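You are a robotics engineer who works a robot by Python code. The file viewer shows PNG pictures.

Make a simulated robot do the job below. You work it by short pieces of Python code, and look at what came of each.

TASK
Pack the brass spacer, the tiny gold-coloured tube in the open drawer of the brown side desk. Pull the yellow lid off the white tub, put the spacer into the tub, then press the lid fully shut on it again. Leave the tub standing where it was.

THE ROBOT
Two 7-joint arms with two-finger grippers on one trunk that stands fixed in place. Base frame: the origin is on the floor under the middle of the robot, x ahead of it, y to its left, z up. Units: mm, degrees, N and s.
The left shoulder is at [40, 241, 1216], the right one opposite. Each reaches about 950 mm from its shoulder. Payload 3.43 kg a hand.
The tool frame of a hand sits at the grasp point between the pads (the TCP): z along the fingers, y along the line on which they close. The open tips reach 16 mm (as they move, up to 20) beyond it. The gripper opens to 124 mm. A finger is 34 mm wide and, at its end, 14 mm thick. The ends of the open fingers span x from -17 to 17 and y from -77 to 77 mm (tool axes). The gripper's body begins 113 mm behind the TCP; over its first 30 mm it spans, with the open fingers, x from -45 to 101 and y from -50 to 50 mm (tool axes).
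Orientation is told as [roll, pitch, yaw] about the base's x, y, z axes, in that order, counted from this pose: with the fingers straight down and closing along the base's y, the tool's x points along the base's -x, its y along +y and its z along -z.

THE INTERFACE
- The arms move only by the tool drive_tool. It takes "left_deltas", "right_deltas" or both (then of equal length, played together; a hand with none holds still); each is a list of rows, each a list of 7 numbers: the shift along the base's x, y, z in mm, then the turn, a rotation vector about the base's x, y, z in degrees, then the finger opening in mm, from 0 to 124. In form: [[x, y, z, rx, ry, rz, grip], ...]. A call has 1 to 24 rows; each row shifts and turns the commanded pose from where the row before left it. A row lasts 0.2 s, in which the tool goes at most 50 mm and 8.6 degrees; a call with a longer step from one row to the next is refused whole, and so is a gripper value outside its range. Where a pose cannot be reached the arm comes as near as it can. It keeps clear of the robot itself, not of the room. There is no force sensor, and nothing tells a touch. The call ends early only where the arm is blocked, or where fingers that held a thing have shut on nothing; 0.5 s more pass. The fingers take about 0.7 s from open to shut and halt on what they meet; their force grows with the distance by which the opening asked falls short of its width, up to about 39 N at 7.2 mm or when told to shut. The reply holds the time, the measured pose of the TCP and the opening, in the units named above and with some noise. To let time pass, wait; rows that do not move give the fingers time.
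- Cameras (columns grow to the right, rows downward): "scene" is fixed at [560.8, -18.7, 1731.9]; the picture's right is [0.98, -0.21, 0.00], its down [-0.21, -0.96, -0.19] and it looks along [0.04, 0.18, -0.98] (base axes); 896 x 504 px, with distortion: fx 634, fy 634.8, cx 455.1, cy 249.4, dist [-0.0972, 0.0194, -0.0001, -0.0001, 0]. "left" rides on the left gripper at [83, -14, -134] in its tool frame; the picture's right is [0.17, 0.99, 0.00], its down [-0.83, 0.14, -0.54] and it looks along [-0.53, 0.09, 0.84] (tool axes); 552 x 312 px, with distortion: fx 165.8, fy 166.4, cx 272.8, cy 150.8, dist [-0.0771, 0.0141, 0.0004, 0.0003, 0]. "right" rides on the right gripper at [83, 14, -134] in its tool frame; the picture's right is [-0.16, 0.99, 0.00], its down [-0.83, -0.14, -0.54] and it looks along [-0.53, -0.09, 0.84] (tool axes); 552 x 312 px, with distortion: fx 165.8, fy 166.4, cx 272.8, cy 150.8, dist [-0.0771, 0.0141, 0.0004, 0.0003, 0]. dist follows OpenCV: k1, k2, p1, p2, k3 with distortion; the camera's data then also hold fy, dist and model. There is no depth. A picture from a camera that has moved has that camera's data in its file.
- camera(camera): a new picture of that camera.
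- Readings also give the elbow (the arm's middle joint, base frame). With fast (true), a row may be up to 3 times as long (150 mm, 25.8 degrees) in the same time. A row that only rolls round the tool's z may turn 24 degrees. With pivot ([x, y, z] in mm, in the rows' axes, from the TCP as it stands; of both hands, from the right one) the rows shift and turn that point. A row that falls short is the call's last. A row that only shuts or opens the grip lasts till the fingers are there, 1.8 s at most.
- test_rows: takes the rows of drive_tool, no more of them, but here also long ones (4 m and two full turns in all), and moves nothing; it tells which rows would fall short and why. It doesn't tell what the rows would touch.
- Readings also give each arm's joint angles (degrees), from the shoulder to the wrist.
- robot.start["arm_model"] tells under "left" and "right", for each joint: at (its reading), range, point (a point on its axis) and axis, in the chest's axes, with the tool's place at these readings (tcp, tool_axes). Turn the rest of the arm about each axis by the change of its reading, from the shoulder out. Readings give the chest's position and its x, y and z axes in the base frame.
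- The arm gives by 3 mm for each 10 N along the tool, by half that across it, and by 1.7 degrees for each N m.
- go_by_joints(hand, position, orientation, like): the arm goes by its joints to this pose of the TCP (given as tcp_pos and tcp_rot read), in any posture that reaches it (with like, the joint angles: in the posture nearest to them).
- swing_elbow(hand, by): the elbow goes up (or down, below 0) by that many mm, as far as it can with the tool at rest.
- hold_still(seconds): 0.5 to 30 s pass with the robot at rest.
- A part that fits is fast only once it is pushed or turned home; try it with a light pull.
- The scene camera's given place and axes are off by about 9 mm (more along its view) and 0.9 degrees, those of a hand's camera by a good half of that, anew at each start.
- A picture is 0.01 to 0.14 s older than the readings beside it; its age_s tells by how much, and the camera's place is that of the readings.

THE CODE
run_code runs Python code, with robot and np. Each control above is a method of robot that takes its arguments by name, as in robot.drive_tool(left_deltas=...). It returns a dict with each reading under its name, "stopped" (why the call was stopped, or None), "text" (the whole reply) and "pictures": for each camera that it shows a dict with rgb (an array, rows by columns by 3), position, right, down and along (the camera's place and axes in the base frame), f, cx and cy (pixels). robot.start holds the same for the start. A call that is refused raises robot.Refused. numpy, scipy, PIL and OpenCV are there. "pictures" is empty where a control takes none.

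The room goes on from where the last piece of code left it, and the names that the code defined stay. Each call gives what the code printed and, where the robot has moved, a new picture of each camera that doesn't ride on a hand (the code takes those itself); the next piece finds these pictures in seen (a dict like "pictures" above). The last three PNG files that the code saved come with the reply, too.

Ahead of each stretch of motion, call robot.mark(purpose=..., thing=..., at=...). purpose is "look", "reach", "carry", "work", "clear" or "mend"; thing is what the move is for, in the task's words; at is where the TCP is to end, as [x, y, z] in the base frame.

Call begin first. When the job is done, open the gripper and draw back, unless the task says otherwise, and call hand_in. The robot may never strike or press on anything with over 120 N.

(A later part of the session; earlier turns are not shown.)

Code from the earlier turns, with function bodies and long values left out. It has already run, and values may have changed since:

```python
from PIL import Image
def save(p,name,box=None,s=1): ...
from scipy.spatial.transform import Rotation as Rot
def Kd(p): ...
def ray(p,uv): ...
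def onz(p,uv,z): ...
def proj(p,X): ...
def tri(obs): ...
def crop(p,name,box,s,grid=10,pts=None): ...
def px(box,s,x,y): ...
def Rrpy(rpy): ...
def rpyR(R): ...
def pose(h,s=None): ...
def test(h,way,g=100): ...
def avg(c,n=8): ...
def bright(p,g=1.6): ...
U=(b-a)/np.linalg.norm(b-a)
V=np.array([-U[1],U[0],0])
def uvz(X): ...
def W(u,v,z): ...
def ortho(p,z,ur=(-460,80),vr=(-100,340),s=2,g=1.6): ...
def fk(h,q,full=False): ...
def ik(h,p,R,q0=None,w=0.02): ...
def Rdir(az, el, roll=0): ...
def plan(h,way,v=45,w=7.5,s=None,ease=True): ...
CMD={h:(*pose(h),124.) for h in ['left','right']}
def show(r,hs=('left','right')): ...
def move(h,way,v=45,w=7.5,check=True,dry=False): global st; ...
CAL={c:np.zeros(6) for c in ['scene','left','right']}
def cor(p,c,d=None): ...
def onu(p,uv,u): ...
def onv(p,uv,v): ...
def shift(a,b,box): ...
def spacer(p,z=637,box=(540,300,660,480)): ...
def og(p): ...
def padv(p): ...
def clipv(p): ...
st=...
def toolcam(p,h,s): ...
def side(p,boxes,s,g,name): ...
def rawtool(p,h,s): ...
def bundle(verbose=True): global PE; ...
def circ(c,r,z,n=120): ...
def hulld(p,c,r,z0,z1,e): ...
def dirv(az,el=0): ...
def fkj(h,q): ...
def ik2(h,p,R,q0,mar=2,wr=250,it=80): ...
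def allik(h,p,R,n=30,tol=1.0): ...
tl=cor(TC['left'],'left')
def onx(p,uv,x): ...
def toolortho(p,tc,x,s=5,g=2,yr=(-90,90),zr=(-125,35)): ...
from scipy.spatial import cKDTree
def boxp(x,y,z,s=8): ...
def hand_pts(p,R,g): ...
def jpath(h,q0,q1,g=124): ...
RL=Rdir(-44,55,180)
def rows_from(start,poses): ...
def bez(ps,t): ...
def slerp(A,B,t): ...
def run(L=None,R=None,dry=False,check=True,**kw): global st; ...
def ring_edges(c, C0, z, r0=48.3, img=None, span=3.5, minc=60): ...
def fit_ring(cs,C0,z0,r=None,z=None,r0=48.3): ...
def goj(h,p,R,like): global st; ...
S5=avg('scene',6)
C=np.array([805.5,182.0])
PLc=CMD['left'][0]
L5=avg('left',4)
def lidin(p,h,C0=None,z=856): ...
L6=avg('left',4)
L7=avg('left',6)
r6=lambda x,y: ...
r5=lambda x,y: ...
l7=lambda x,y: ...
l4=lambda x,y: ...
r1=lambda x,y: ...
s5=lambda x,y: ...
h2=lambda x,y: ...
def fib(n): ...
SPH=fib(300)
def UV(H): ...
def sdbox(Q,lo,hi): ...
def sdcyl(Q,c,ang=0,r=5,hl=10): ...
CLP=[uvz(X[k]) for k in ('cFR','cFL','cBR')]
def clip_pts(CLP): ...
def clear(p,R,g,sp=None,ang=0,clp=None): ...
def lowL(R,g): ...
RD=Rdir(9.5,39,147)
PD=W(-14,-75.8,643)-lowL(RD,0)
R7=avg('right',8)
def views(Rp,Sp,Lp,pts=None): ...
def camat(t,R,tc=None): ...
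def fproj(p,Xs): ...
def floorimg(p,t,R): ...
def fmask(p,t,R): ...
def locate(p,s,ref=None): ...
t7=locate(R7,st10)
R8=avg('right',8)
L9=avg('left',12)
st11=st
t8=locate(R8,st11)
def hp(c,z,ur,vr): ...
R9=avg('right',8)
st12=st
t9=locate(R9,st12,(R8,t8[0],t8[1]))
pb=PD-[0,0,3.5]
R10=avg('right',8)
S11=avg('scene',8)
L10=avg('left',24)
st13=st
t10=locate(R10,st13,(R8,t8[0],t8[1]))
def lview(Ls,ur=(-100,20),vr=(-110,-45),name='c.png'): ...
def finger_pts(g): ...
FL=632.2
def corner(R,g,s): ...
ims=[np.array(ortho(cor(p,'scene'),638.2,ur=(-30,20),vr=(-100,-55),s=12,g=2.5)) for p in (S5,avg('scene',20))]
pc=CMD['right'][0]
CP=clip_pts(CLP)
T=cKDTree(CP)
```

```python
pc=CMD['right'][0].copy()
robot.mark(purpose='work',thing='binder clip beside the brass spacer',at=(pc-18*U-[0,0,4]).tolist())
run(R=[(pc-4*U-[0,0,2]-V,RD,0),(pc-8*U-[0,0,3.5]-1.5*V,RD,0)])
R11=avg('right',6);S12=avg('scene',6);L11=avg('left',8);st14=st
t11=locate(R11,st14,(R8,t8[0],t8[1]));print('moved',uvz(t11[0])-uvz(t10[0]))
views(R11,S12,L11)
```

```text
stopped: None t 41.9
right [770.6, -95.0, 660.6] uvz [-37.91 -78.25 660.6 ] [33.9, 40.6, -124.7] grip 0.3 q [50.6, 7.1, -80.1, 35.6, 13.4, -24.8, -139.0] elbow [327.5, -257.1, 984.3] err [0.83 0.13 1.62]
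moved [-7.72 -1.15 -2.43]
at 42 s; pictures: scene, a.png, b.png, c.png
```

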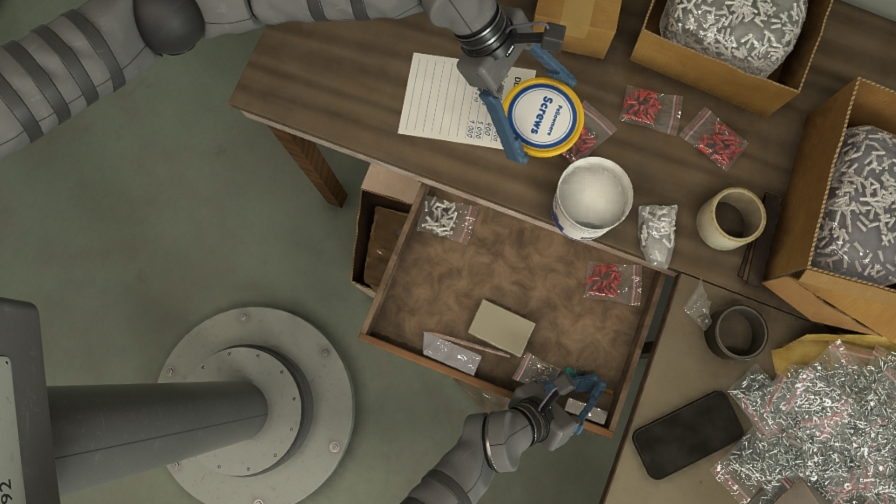

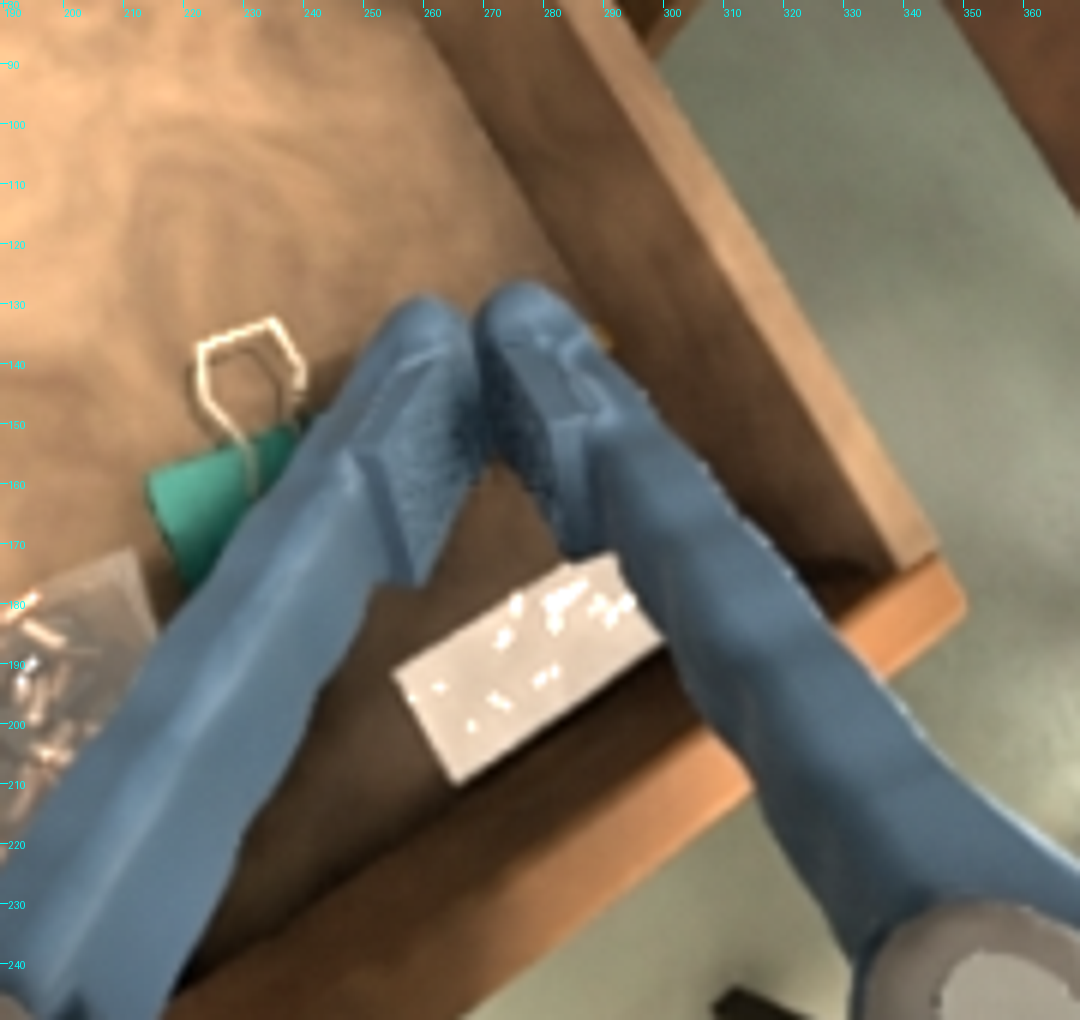

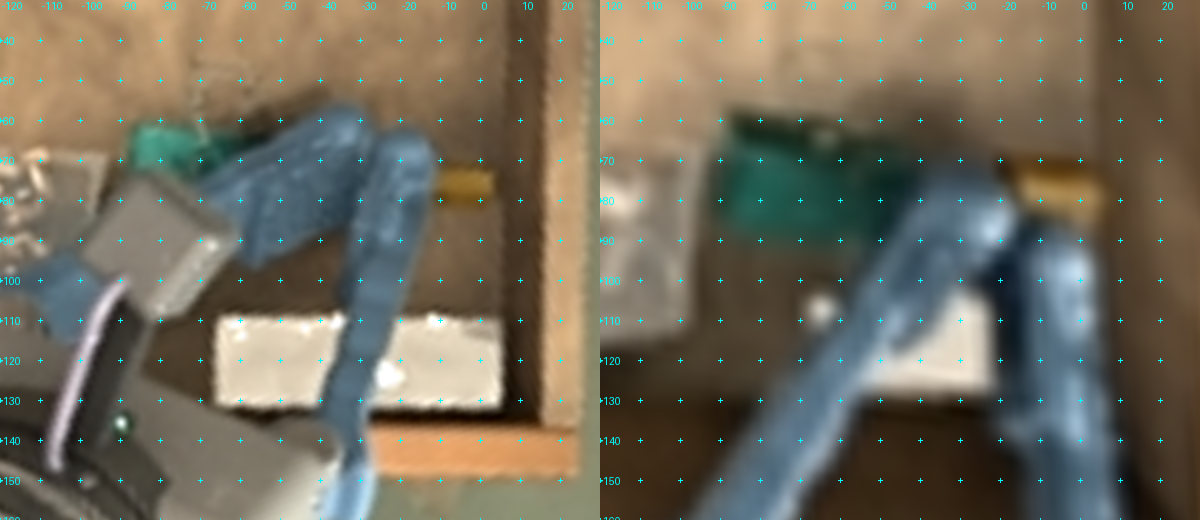

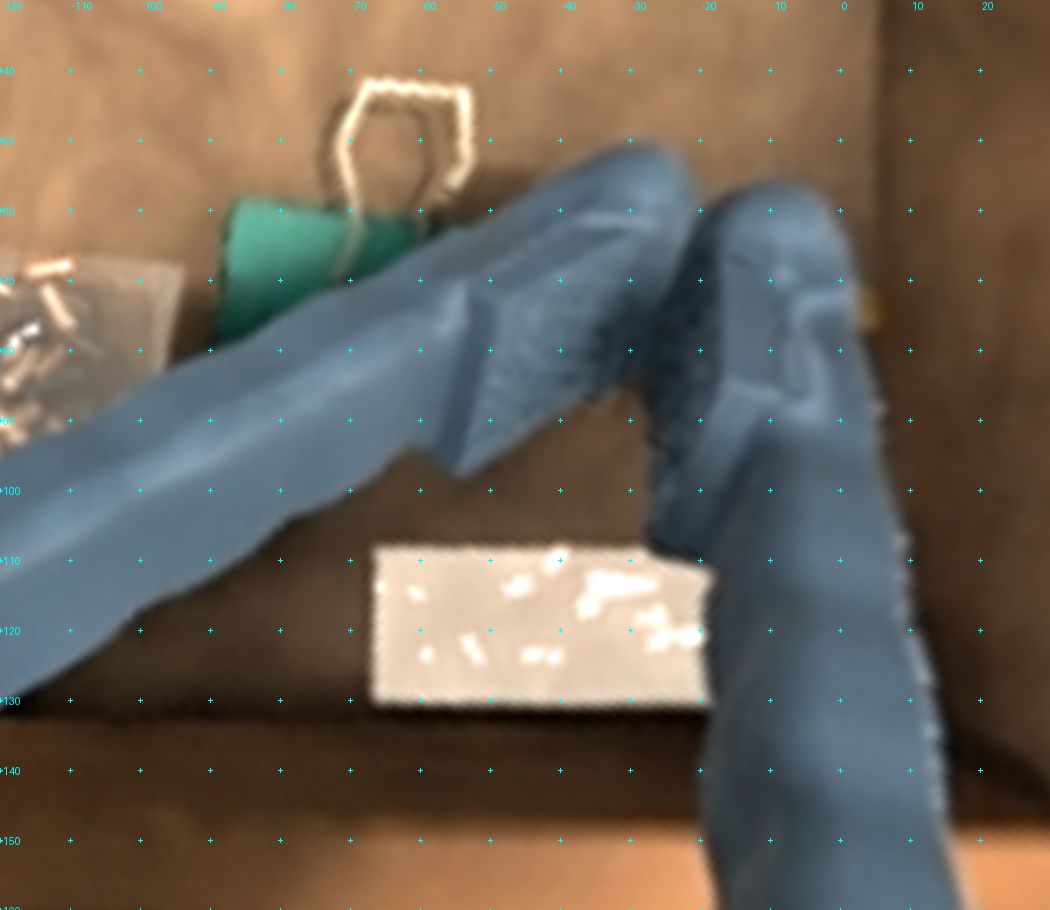

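```python
pc=CMD['right'][0].copy()
run(R=[(pc-6*U+2*V,RD,0),(pc-13*U+4*V,RD,0)])
R12=avg('right',6);S13=avg('scene',10);L12=avg('left',8);st15=st
t12=locate(R12,st15,(R8,t8[0],t8[1]));print('moved',uvz(t12[0])-uvz(t11[0]),spacer(S13))
views(R12,S13,L12)
```

```text
stopped: None t 42.7
right [760.2, -84.9, 658.7] uvz [-52.13 -75.44 658.7 ] [33.8, 40.6, -124.7] grip 0.3 q [49.5, 7.7, -79.1, 39.1, 11.7, -27.8, -136.9] elbow [320.8, -257.9, 982.3] err [-0.85 -0.21 -0.28]
moved [-13.54   3.53  -1.56] (array([ -8.09, -76.69]), np.float64(-7.0), array([ 8.03, 19.46]), 51)
at 43 s; pictures: scene, a.png, b.png, c.png
```

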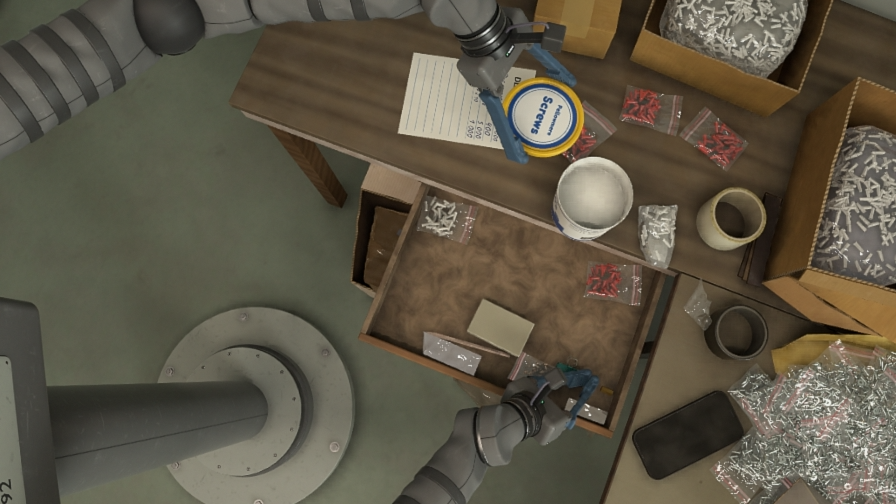

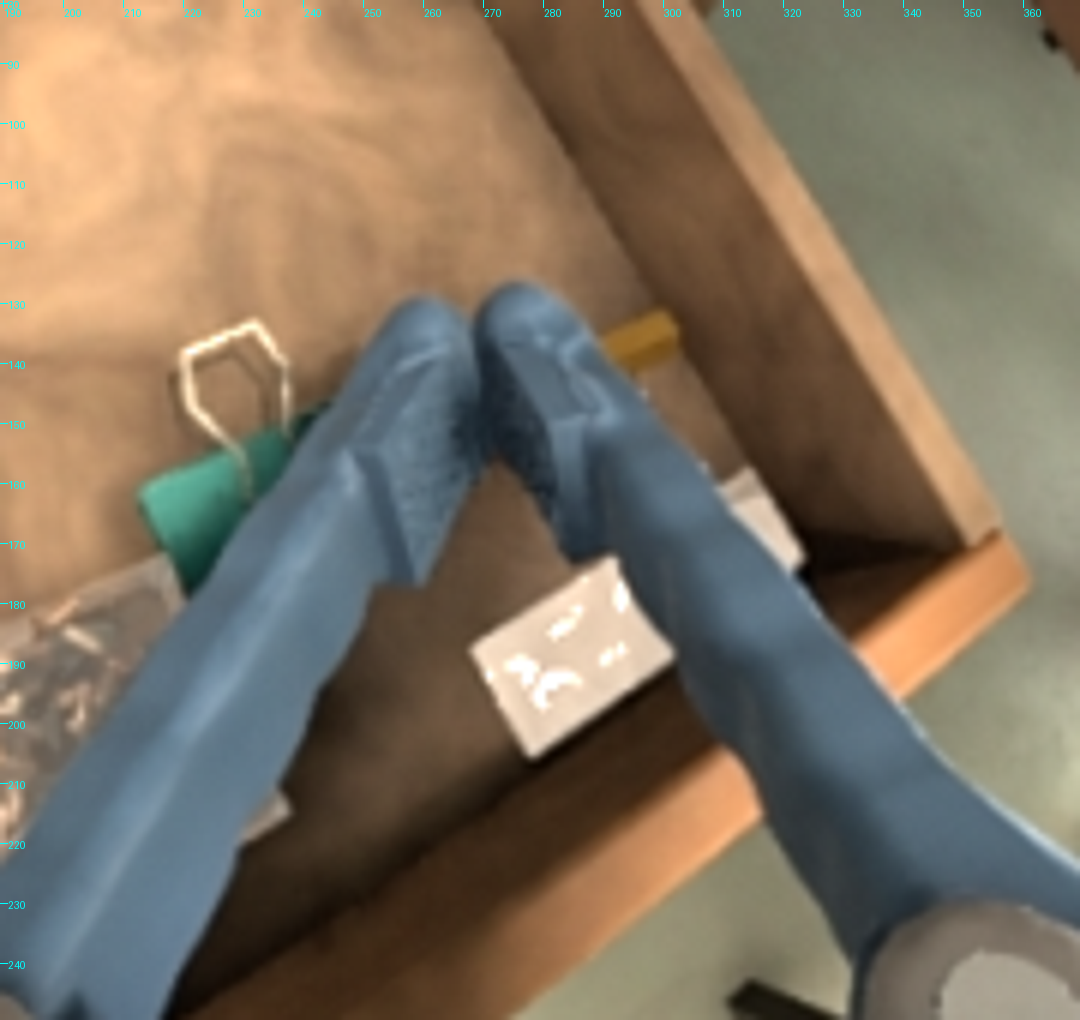

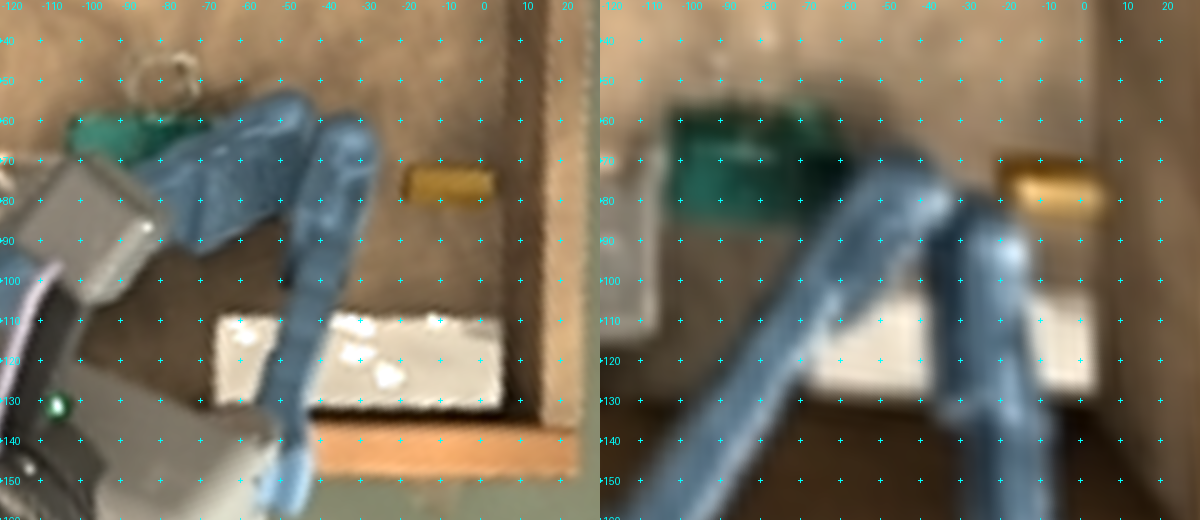

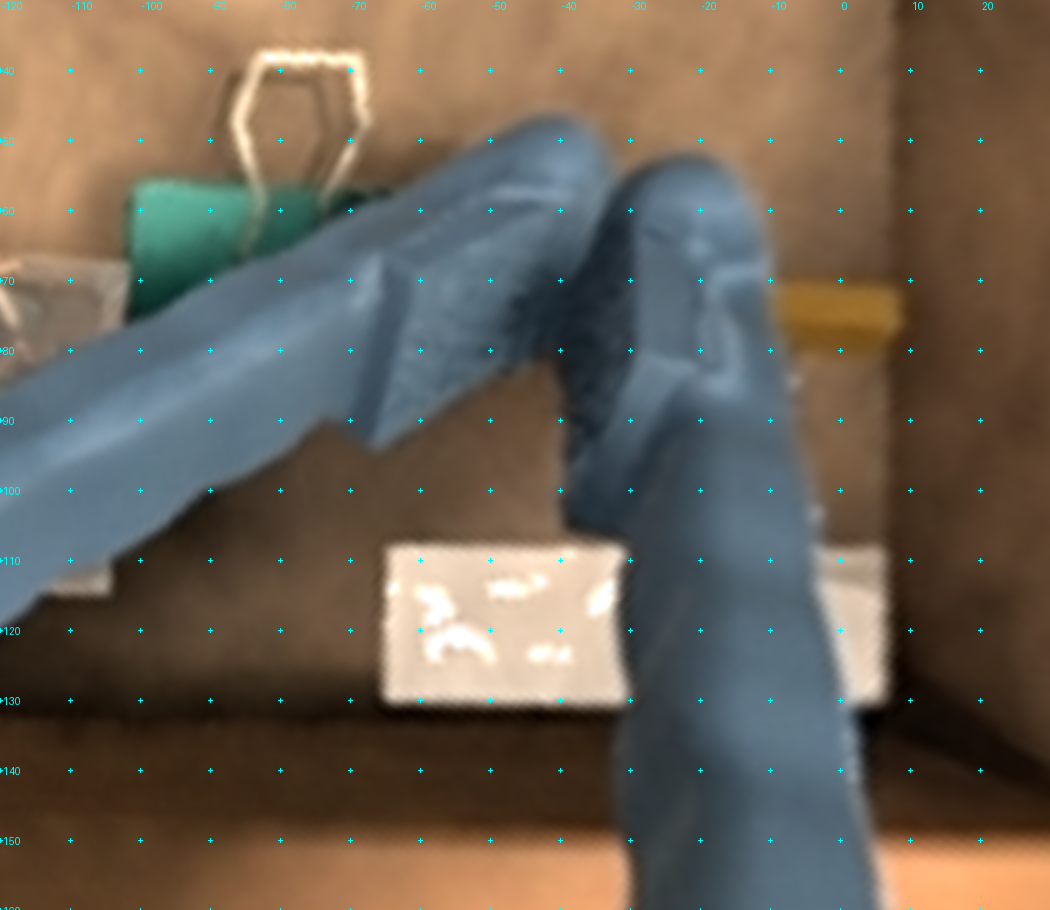

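```python
CLP0=CLP;CLP=[np.array([-61.5,-90.5,635.5]),np.array([-103,-87.5,635.5]),np.array([-60,-63,647.5])]
SP=np.array([-8,-76.6,637.2])
RD2=Rdir(11,36.5,160);g=13;PD2=W(-5.5,-76.6,649.2)-corner(RD2,g,1);print(uvz(PD2),clear(PD2,RD2,g))
p0=CMD['right'][0];pre=PD2+[0,0,2.5]
RB=[(bez([p0,p0+10*U+[0,0,13],pre+[0,0,8]-2*U,pre],t),slerp(RD,RD2,min(1,(i+1)/4)),g if i>0 else 0) for i,t in enumerate([.2,.42,.62,.8,.93,1])]
for p,R,gg in RB: c=clear(p,R,g);print({k:c[k] for k in ['floorLR','front','side','clip','spLR','wrist']})
robot.mark(purpose='mend',thing='brass spacer',at=PD2.tolist())
run(R=RB)
R13=avg('right',6);st16=st;t13=locate(R13,st16);print(uvz(t13[0]),'cmd',uvz(pre))
run(R=[(PD2,RD2,g),(PD2-[0,0,1.3],RD2,g)])
R14=avg('right',8);st17=st;t14=locate(R14,st17,(R13,t13[0],t13[1]));print('moved',uvz(t14[0])-uvz(t13[0]))
views(R14,avg('scene',6),avg('left',8))
```

```text
[-21.14 -69.17 659.61] {'floorLR': [2.6, 10.0], 'front': 6.3, 'side': 2.1, 'table': 35.2, 'clip': 8.8, 'spLR': [6.9, 0.0], 'atL': [-15.0, 9.4, 2.4], 'atR': [3.2, 0.1, 5.0], 'wrist': 699.4}
{'floorLR': [6.9, 17.5], 'front': 13.4, 'side': 26.6, 'clip': 1.0, 'spLR': [25.6, 11.0], 'wrist': 680.0}
{'floorLR': [10.3, 19.9], 'front': 15.7, 'side': 17.9, 'clip': 7.2, 'spLR': [19.1, 10.2], 'wrist': 683.8}
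{'floorLR': [10.6, 19.2], 'front': 15.2, 'side': 10.4, 'clip': 10.7, 'spLR': [14.1, 9.3], 'wrist': 688.8}
{'floorLR': [9.0, 16.5], 'front': 12.8, 'side': 5.1, 'clip': 11.8, 'spLR': [10.7, 6.5], 'wrist': 693.6}
{'floorLR': [6.6, 14.1], 'front': 10.4, 'side': 2.8, 'clip': 11.3, 'spLR': [8.5, 4.1], 'wrist': 696.6}
{'floorLR': [5.1, 12.5], 'front': 8.8, 'side': 2.1, 'clip': 10.6, 'spLR': [7.5, 2.5], 'wrist': 698.0}
stopped: None t 44.4
right [789.6, -96.9, 661.6] uvz [-20.94 -69.5  661.6 ] [24.9, 49.0, -137.6] grip 12.9 q [51.0, 1.2, -74.9, 21.8, 6.8, -13.6, -131.7] elbow [328.9, -220.5, 992.2] err [-0.01 -0.39 -0.51]
[-19.   -70.18 660.27] cmd [-21.14 -69.17 662.11]
stopped: None t 45.1
right [790.1, -95.9, 659.4] uvz [-21.06 -68.39 659.4 ] [25.1, 49.0, -137.4] grip 12.9 q [51.3, -0.4, -74.9, 18.4, 5.6, -11.5, -131.6] elbow [331.6, -205.7, 993.6] err [0.49 0.61 1.09]
moved [ 0.14  0.33 -2.17]
at 45 s; pictures: scene, a.png, b.png, c.png
```

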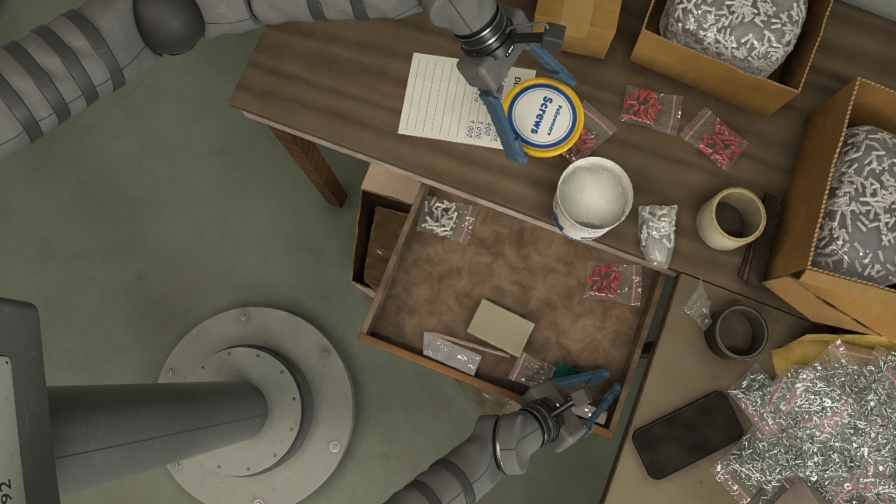

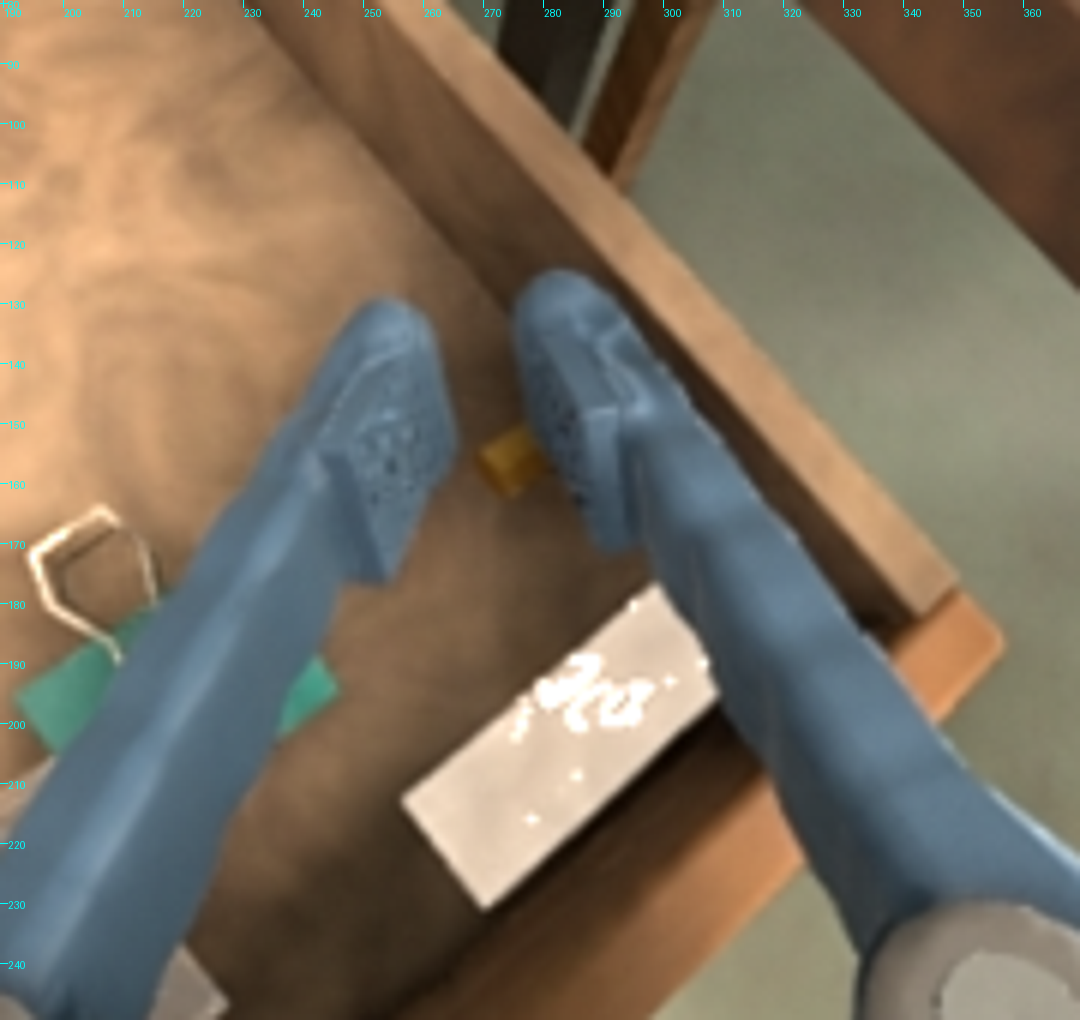

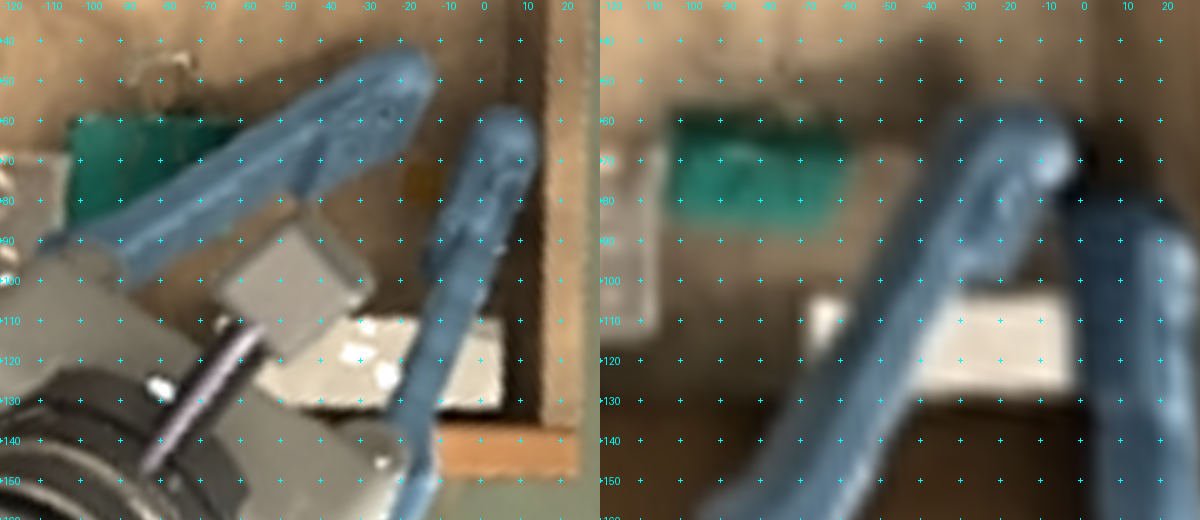

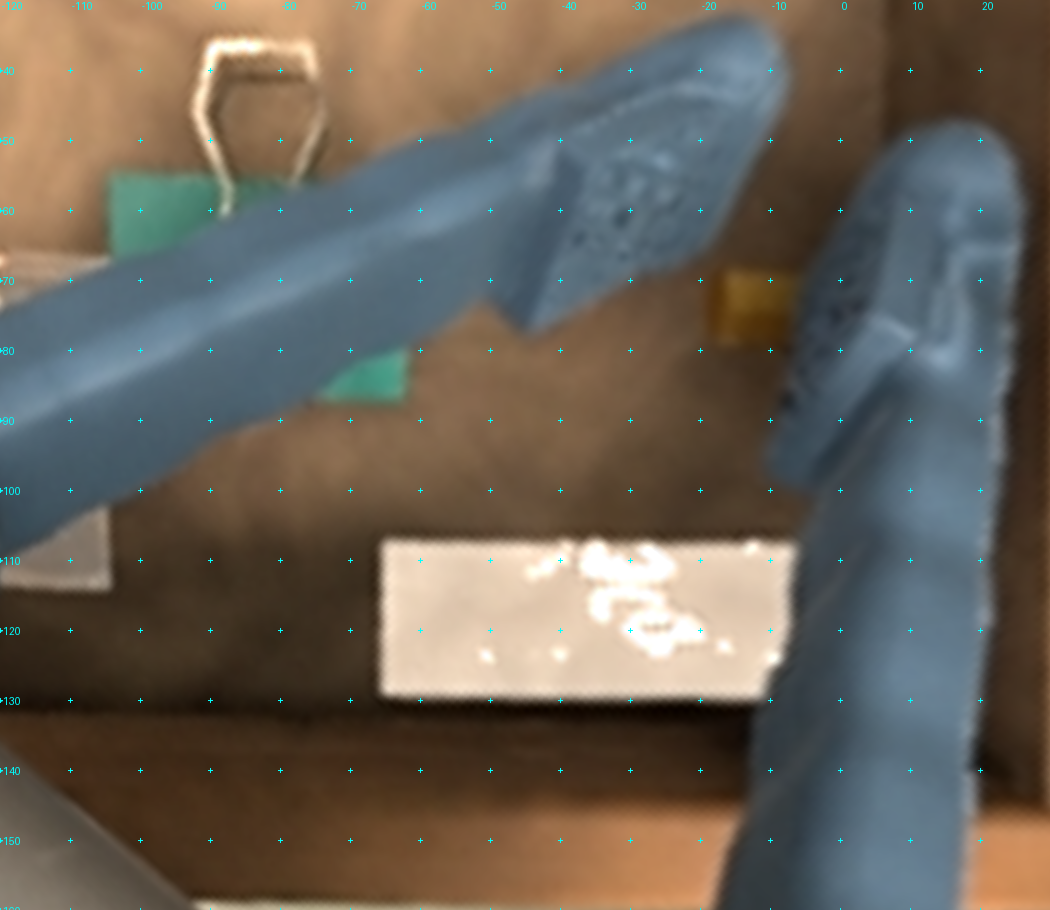

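```python
pb=CMD['right'][0].copy()
robot.mark(purpose='work',thing='brass spacer',at=(pb-26*U).tolist())
run(R=[(pb-d*U,RD2,g) for d in (1.5,4,6.5)])
R15=avg('right',8);st18=st;t15=locate(R15,st18,(R13,t13[0],t13[1]));print('moved',uvz(t15[0])-uvz(t14[0]))
def rview(items,name='c.png',ur=(-60,15),vr=(-105,-50),s=8,z=637.2):
    ims=[]
    for p,t in items:
        q=camat(t[0],t[1]);q['rgbf']=p['rgbf'];ims.append(np.array(ortho(q,z,ur=ur,vr=vr,s=s,g=2.5)))
    Image.fromarray(np.hstack(ims)).save(name)
views(R15,avg('scene',6),avg('left',4));rview([(R14,t14),(R15,t15)])
```

```text
stopped: None t 46.0
right [785.4, -94.2, 659.2] uvz [-25.93 -69.52 659.2 ] [25.2, 48.9, -137.4] grip 13.1 q [50.2, 1.6, -73.5, 23.6, 4.2, -15.1, -130.0] elbow [325.3, -221.3, 987.7] err [ 1.24 -1.22  0.89]
moved [-5.14  0.36  0.03]
at 46 s; pictures: scene, a.png, b.png, c.png
```

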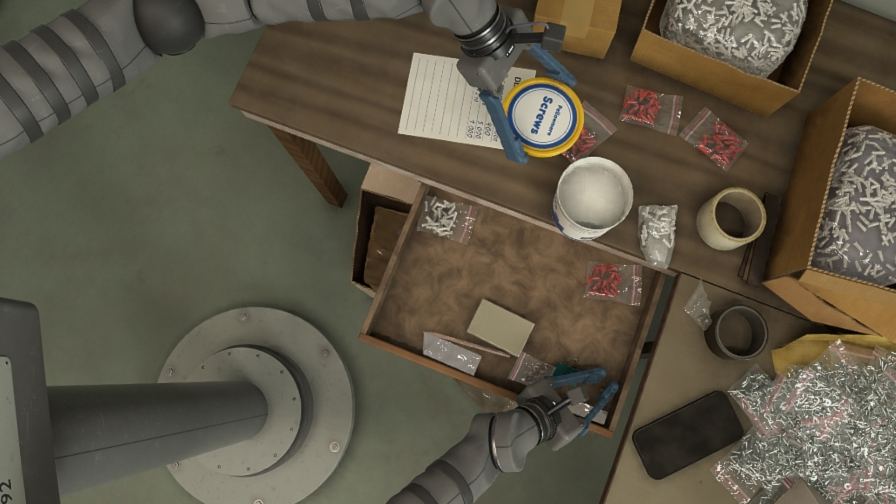

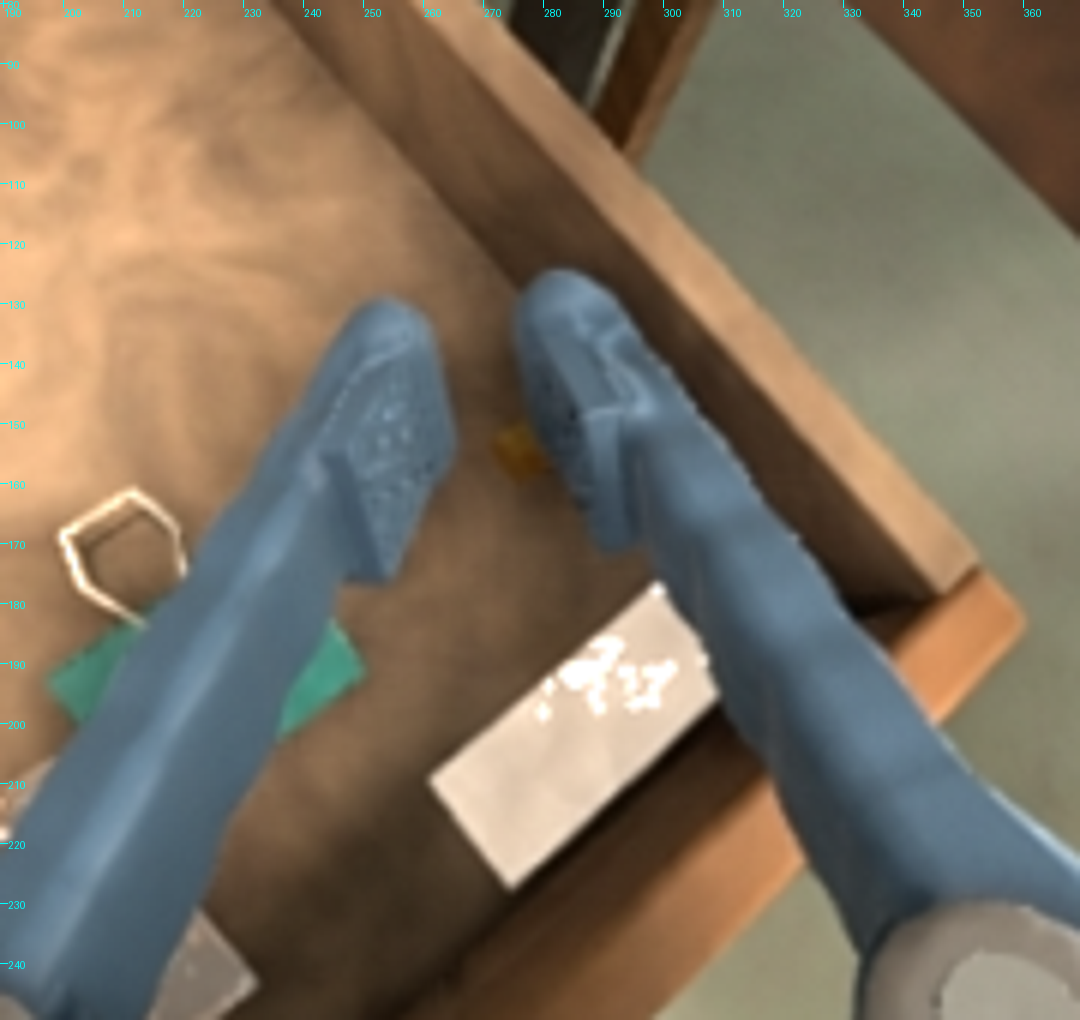

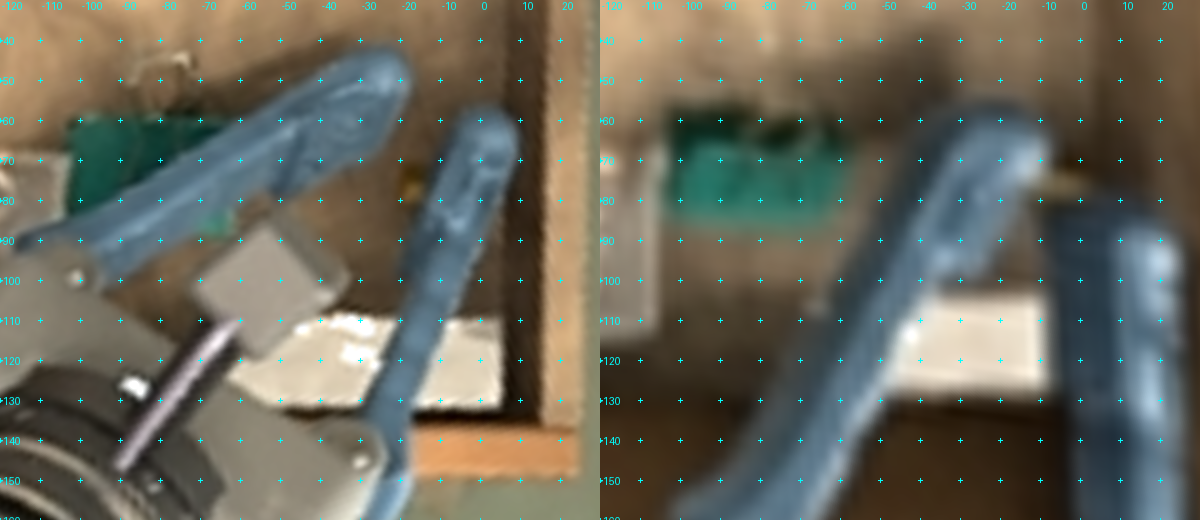

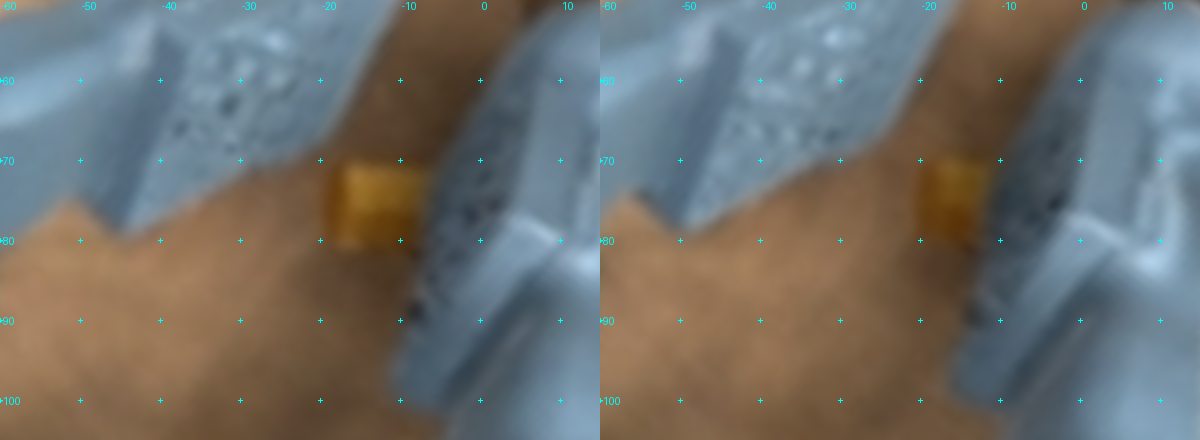

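```python
Ln=avg('left',6)
for p in (L5,L6,L7,Ln):
    q=camat(PLc,RL,tl);q['rgbf']=p['rgbf'];print(fit_ring([q],C,857,r=48.4))
SP=np.array([-9,-75.8,637.2])
for az,el,roll,gg,uR in [(6,37,170,0,-7.5),(4,37,175,0,-9),(3,36,180,0,-10.5),(8,37,165,0,-6),(9,38,175,0,-8.5)]:
    R=Rdir(az,el,roll);a,b=corner(R,gg,1),corner(R,gg,-1);d=b-a;du,dv,dz=d@U,d@V,d[2];s=np.hypot(dv,dz);half=np.arcsin(s/24);mid=np.arctan2(-dz,dv)
    fR=mid-half;p=W(uR,SP[1]+12*np.sin(fR),SP[2]+12*np.cos(fR))-a
    print(az,el,roll,'angles',np.degrees([fR,mid+half]),'uL',round(uR+du,1),uvz(p),clear(p,R,gg))
```

```text
(array([803.51, 183.9 , 856.76,  48.4 ]), np.float64(0.01), [90])
(array([803.51, 183.9 , 856.76,  48.4 ]), np.float64(0.0), [90])
(array([803.52, 183.89, 856.75,  48.4 ]), np.float64(0.01), [90])
(array([803.51, 183.89, 856.65,  48.4 ]), np.float64(0.03), [90])
6 37 170 angles [-13.38  35.8 ] uL -17.3 [-14.79 -73.37 661.49] {'floorLR': [7.8, 9.7], 'front': 13.4, 'side': 0.4, 'table': 35.7, 'clip': 19.2, 'spLR': [0.0, 0.1], 'atL': [-8.1, 3.2, 3.9], 'atR': [2.5, -1.3, 4.9], 'wrist': 700.4}
4 37 175 angles [-21.39  31.8 ] uL -18.0 [-15.28 -75.09 661.56] {'floorLR': [8.2, 9.2], 'front': 10.6, 'side': 0.4, 'table': 38.4, 'clip': 19.7, 'spLR': [0.0, 0.0], 'atL': [-9.3, 2.8, 4.2], 'atR': [-0.3, -1.6, 4.8], 'wrist': 699.7}
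3 36 180 angles [-28.17  28.17] uL -18.7 [-16.08 -76.86 661.45] {'floorLR': [8.6, 8.6], 'front': 7.0, 'side': 0.9, 'table': 41.7, 'clip': 20.1, 'spLR': [0.0, 0.0], 'atL': [-9.2, 2.1, 4.6], 'atR': [-1.8, -2.4, 4.4], 'wrist': 698.7}
8 37 165 angles [-4.41 40.9 ] uL -16.5 [-14.29 -71.54 661.15] {'floorLR': [7.1, 10.0], 'front': 11.8, 'side': 0.5, 'table': 33.5, 'clip': 18.8, 'spLR': [0.1, 0.0], 'atL': [-7.9, 2.9, 4.2], 'atR': [3.1, -0.4, 5.0], 'wrist': 701.4}
9 38 175 angles [-18.82  29.96] uL -18.4 [-15.03 -75.   661.78] {'floorLR': [8.4, 9.4], 'front': 10.7, 'side': 0.5, 'table': 34.8, 'clip': 21.2, 'spLR': [0.0, 0.1], 'atL': [-9.5, 2.4, 4.4], 'atR': [-0.2, -1.2, 4.9], 'wrist': 698.7}
at 46 s; pictures: none, as the robot has not moved
```

```python
import time
def cr(a,b): return np.stack([a[...,1]*b[...,2]-a[...,2]*b[...,1],a[...,2]*b[...,0]-a[...,0]*b[...,2],a[...,0]*b[...,1]-a[...,1]*b[...,0]],-1)
def dt_(a,b): return (a*b).sum(-1,keepdims=True)
def nr(a): return a/np.sqrt(dt_(a,a)+1e-12)
MU=np.stack([U,V,[0,0,1]])
def sim(cases,T,nper=16,dt=1.5e-4,seed=1,err=(1,1,.4)):
    """case: dict(sp,ang,R,keys=[(t,tcp_uvz,g)]) ; my own simple model of a cylinder between fingertip balls"""
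    rg=np.random.default_rng(seed);M=len(cases);N=M*nper;rep=lambda a:np.repeat(np.array(a,float),nper,0);til=lambda a:np.concatenate([a]*M)
    muf=til(rg.uniform(.5,.8,nper));mu0=muf*til(rg.uniform(1,1.08,nper));rs=til(rg.uniform(5.5,7,nper));E=til(rg.normal(size=(nper,3))*err);E[:,2]-=7-rs
    x=rep([c['sp'] for c in cases]);an=np.radians(rep([c['ang'] for c in cases]));a=np.c_[np.cos(an),np.sin(an),0*an];R=rep([MU@c['R'] for c in cases])
    ts=np.arange(0,T+.011,.01);tj=np.array([[np.interp(ts,[k[0] for k in c['keys']],[np.r_[k[1],k[2]][i] for k in c['keys']]) for i in range(4)] for c in cases]);tj=np.repeat(tj,nper,0)
    v=np.zeros((N,3));w=np.zeros((N,3));dfl=np.zeros((N,3));gg=np.maximum(tj[:,3,0],0);m=1e-5;I=m*25;k=25.;Z=np.array([0,0,1.]);B=np.zeros((N,10,3));mu=np.c_[np.repeat(mu0[:,None],6,1),np.repeat(muf[:,None],4,1)][...,None]
    ex,ey,ez=R[...,0],R[...,1],R[...,2];sg=np.array([1,-1,1,-1.])[None,:,None];xo=np.array([-10,-10,-4,-4.])[None,:,None];n=np.zeros((N,10,3));n[:,:2]=Z;n[:,2:6]=[-1,0,0]
    for s in range(int(T/dt)):
        t=s*dt/.01;i=int(t);cm=tj[:,:,i]+(tj[:,:,i+1]-tj[:,:,i])*(t-i)
        c=(cm[:,:3]+E+dfl+ez*(9.9+.11*gg[:,None]))[:,None]+xo*ex[:,None]+sg*(ey*(gg/2+rs)[:,None])[:,None]
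        vc=(c-c0)/dt if s else 0*c;c0=c
        up=nr(Z-a[:,2:]*a);lat=cr(up,a)
        d=c-x[:,None];ta=dt_(d,a[:,None]);rad=d-ta*a[:,None];rl=np.sqrt(dt_(rad,rad))+1e-9;cp=np.clip(ta,-10,10)*a[:,None]+rad*np.minimum(1,5/rl);dd=cp-d;dl=np.sqrt(dt_(dd,dd))+1e-9;n[:,6:]=dd/dl
        r=np.concatenate([np.stack([10*a-5*up,-10*a-5*up,10*a+5*lat,10*a-5*lat,10*a+4.9*up,10*a-4.9*up],1),cp],1)
        pen=np.concatenate([FL-(x[:,None,2:]+r[:,:2,2:]),x[:,None,:1]+r[:,2:6,:1]-6.9,rs[:,None,None]-dl],1)
        vr=v[:,None]+cr(w[:,None],r);vr[:,6:]-=vc;vn=dt_(vr,n);fn=np.maximum(0,k*pen-.003*vn)*(pen>0)
        B+=vr*dt;B-=dt_(B,n)*n;B*=np.minimum(1,mu*fn/k/np.sqrt(dt_(B,B)+1e-18));ft=-k*B-.002*(vr-vn*n);ft*=np.minimum(1,mu*fn/np.sqrt(dt_(ft,ft)+1e-18));F=fn*n+ft
        tq=cr(r,F).sum(1)-a*np.tanh(dt_(w,a)*2)*.01
        v+=(F.sum(1)/m-9810*Z)*dt;w+=tq/I*dt;x=x+v*dt;a=nr(a+cr(w,a)*dt)
        Fh=-F[:,6:].sum(1);dfl+=(.15*Fh+.15*ez*dt_(Fh,ez)-dfl)*dt/.02
        sq=-(dt_(F[:,6:],ey[:,None])*sg).sum(1)[:,0]/2;gg=np.maximum(0,gg+np.clip((sq-np.clip(5.4*(gg-cm[:,3]),-39,39))*8,-170,170)*dt)
    return np.c_[x,np.degrees(np.arctan2(a[:,1],a[:,0])),np.degrees(np.arcsin(a[:,2])),gg,muf].reshape(M,nper,-1)
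def wedge(az,el,roll,uR,gg=0):
    R=Rdir(az,el,roll);a,b=corner(R,gg,1),corner(R,gg,-1);d=b-a;dv,dz=d@V,d[2];fR=np.arctan2(-dz,dv)-np.arcsin(np.hypot(dv,dz)/24)
    return R,uvz(W(uR,SP[1]+12*np.sin(fR),SP[2]+12*np.cos(fR))-a)
cases=[];lab=[]
for wz in [(6,37,170,-7.5),(3,36,180,-10)]:
    R,p=wedge(*wz)
    for dv in [-6,0,6,12]:
        cases.append(dict(sp=SP,ang=0,R=R,keys=[(0,p+[0,0,3],0),(.15,p-[0,0,2],0),(.65,p+[-18,dv,-2],0)]));lab.append((wz,dv))
t0=time.time();res=sim(cases,.68);print(time.time()-t0)
for l,r in zip(lab,res): print(l,'\n u',r[:,0].round().astype(int),'\n v',r[:,1].round().astype(int),'\n yaw',r[:,3].round().astype(int),'\n tip',r[:,4].round().astype(int))
print(res[0,:,6])
```

```text
2.4863121509552
((6, 37, 170, -7.5), -6) 
 u [-19 -25 -17 -22 -13 -23 -20 -22 -22 -15 -18 -12 -18 -17 -18 -19] 
 v [-86 -68 -86 -67 -80 -67 -86 -86 -67 -86 -86 -80 -86 -85 -86 -67] 
 yaw [-72 103 -66  94 -45  96 -79 -89  96 -58 -67 -34 -70 -68 -69  85] 
 tip [0 0 0 0 0 0 0 0 0 0 0 3 0 0 0 0]
((6, 37, 170, -7.5), 0) 
 u [-26 -22 -24 -24 -25 -21 -26 -26 -21 -22 -25 -25 -25 -26 -25 -23] 
 v [-81 -85 -84 -82 -82 -85 -80 -81 -84 -84 -81 -82 -82 -80 -83 -83] 
 yaw [-134  -96 -115 -123 -124  -89 -148 -137  -90 -103 -128 -125 -125 -139
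 -128  -99] 
 tip [ 0  0  0  0  0  0 -1  0  0  0  0  0  0 -1  0  0]
((6, 37, 170, -7.5), 6) 
 u [-24 -29 -16 -27 -24 -28 -28 -23 -29 -16 -28 -22 -22 -28 -18 -27] 
 v [-82 -75 -73 -77 -82 -78 -78 -82 -76 -78 -76 -82 -83 -77 -64 -77] 
 yaw [-129 -158    0 -167 -126 -137 -162 -125 -155  -52 -165 -114 -118 -168
   83 -155] 
 tip [ 6  0 46  1  0  0  0  0  0 37  0 19  5  0 13  0]
((6, 37, 170, -7.5), 12) 
 u [-22 -26 -20 -22 -22 -30 -23 -22 -25 -19 -16 -22 -21 -22 -20 -17] 
 v [-63 -77 -62 -62 -62 -69 -63 -63 -78 -62 -63 -63 -63 -62 -63 -62] 
 yaw [ 102 -161   85  111   97  173  112  102 -145   81   76   97   97  106
   85   79] 
 tip [0 6 0 1 0 0 0 0 0 0 0 0 0 0 0 5]
((3, 36, 180, -10), -6) 
 u [-23 -27 -12 -26 -24 -26 -26 -25 -25 -18 -26 -25 -12 -26 -22 -24] 
 v [-67 -69 -73 -68 -67 -68 -68 -67 -68 -66 -67 -68 -83 -68 -66 -67] 
 yaw [100 114  -5 107 101 110 108 104 107  81 108 102 -41 110  93 102] 
 tip [0 0 0 0 0 0 0 0 0 0 0 0 0 0 0 0]
((3, 36, 180, -10), 0) 
 u [-19 -26 -15 -19 -18 -24 -20 -20 -23 -11 -18 -14 -18 -24 -17 -21] 
 v [-85 -66 -84 -84 -85 -66 -85 -85 -66 -80 -85 -81 -85 -65 -84 -65] 
 yaw [-79  95 -66 -77 -72  92 -84 -81  91 -45 -76 -49 -75  87 -74  83] 
 tip [0 0 0 0 0 0 0 0 0 0 0 0 0 0 0 0]
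((3, 36, 180, -10), 6) 
 u [-24 -25 -23 -23 -24 -23 -25 -25 -25 -20 -24 -24 -24 -25 -24 -24] 
 v [-82 -83 -83 -82 -82 -63 -81 -82 -83 -83 -82 -82 -82 -82 -82 -82] 
 yaw [-108 -106 -101 -107 -104   70 -110 -107 -108  -93 -108 -107 -105 -109
 -106 -103] 
 tip [0 1 0 1 0 0 0 0 1 0 0 1 0 0 1 1]
((3, 36, 180, -10), 12) 
 u [-28 -28 -27 -27 -28 -29 -27 -28 -29 -26 -27 -28 -28 -27 -28 -26] 
 v [-74 -77 -77 -75 -76 -78 -72 -75 -77 -78 -78 -75 -76 -74 -75 -78] 
 yaw [-150 -130 -131 -144 -139 -130 -166 -149 -130 -122 -127 -148 -136 -151
 -149 -124] 
 tip [ 0  1  0  0  0  1 -1  0  1  0  0  0  0  0  0  0]
[0.65 0.79 0.54 0.78 0.59 0.63 0.75 0.62 0.66 0.51 0.73 0.66 0.6  0.74
 0.59 0.64]
at 46 s; pictures: none, as the robot has not moved
```

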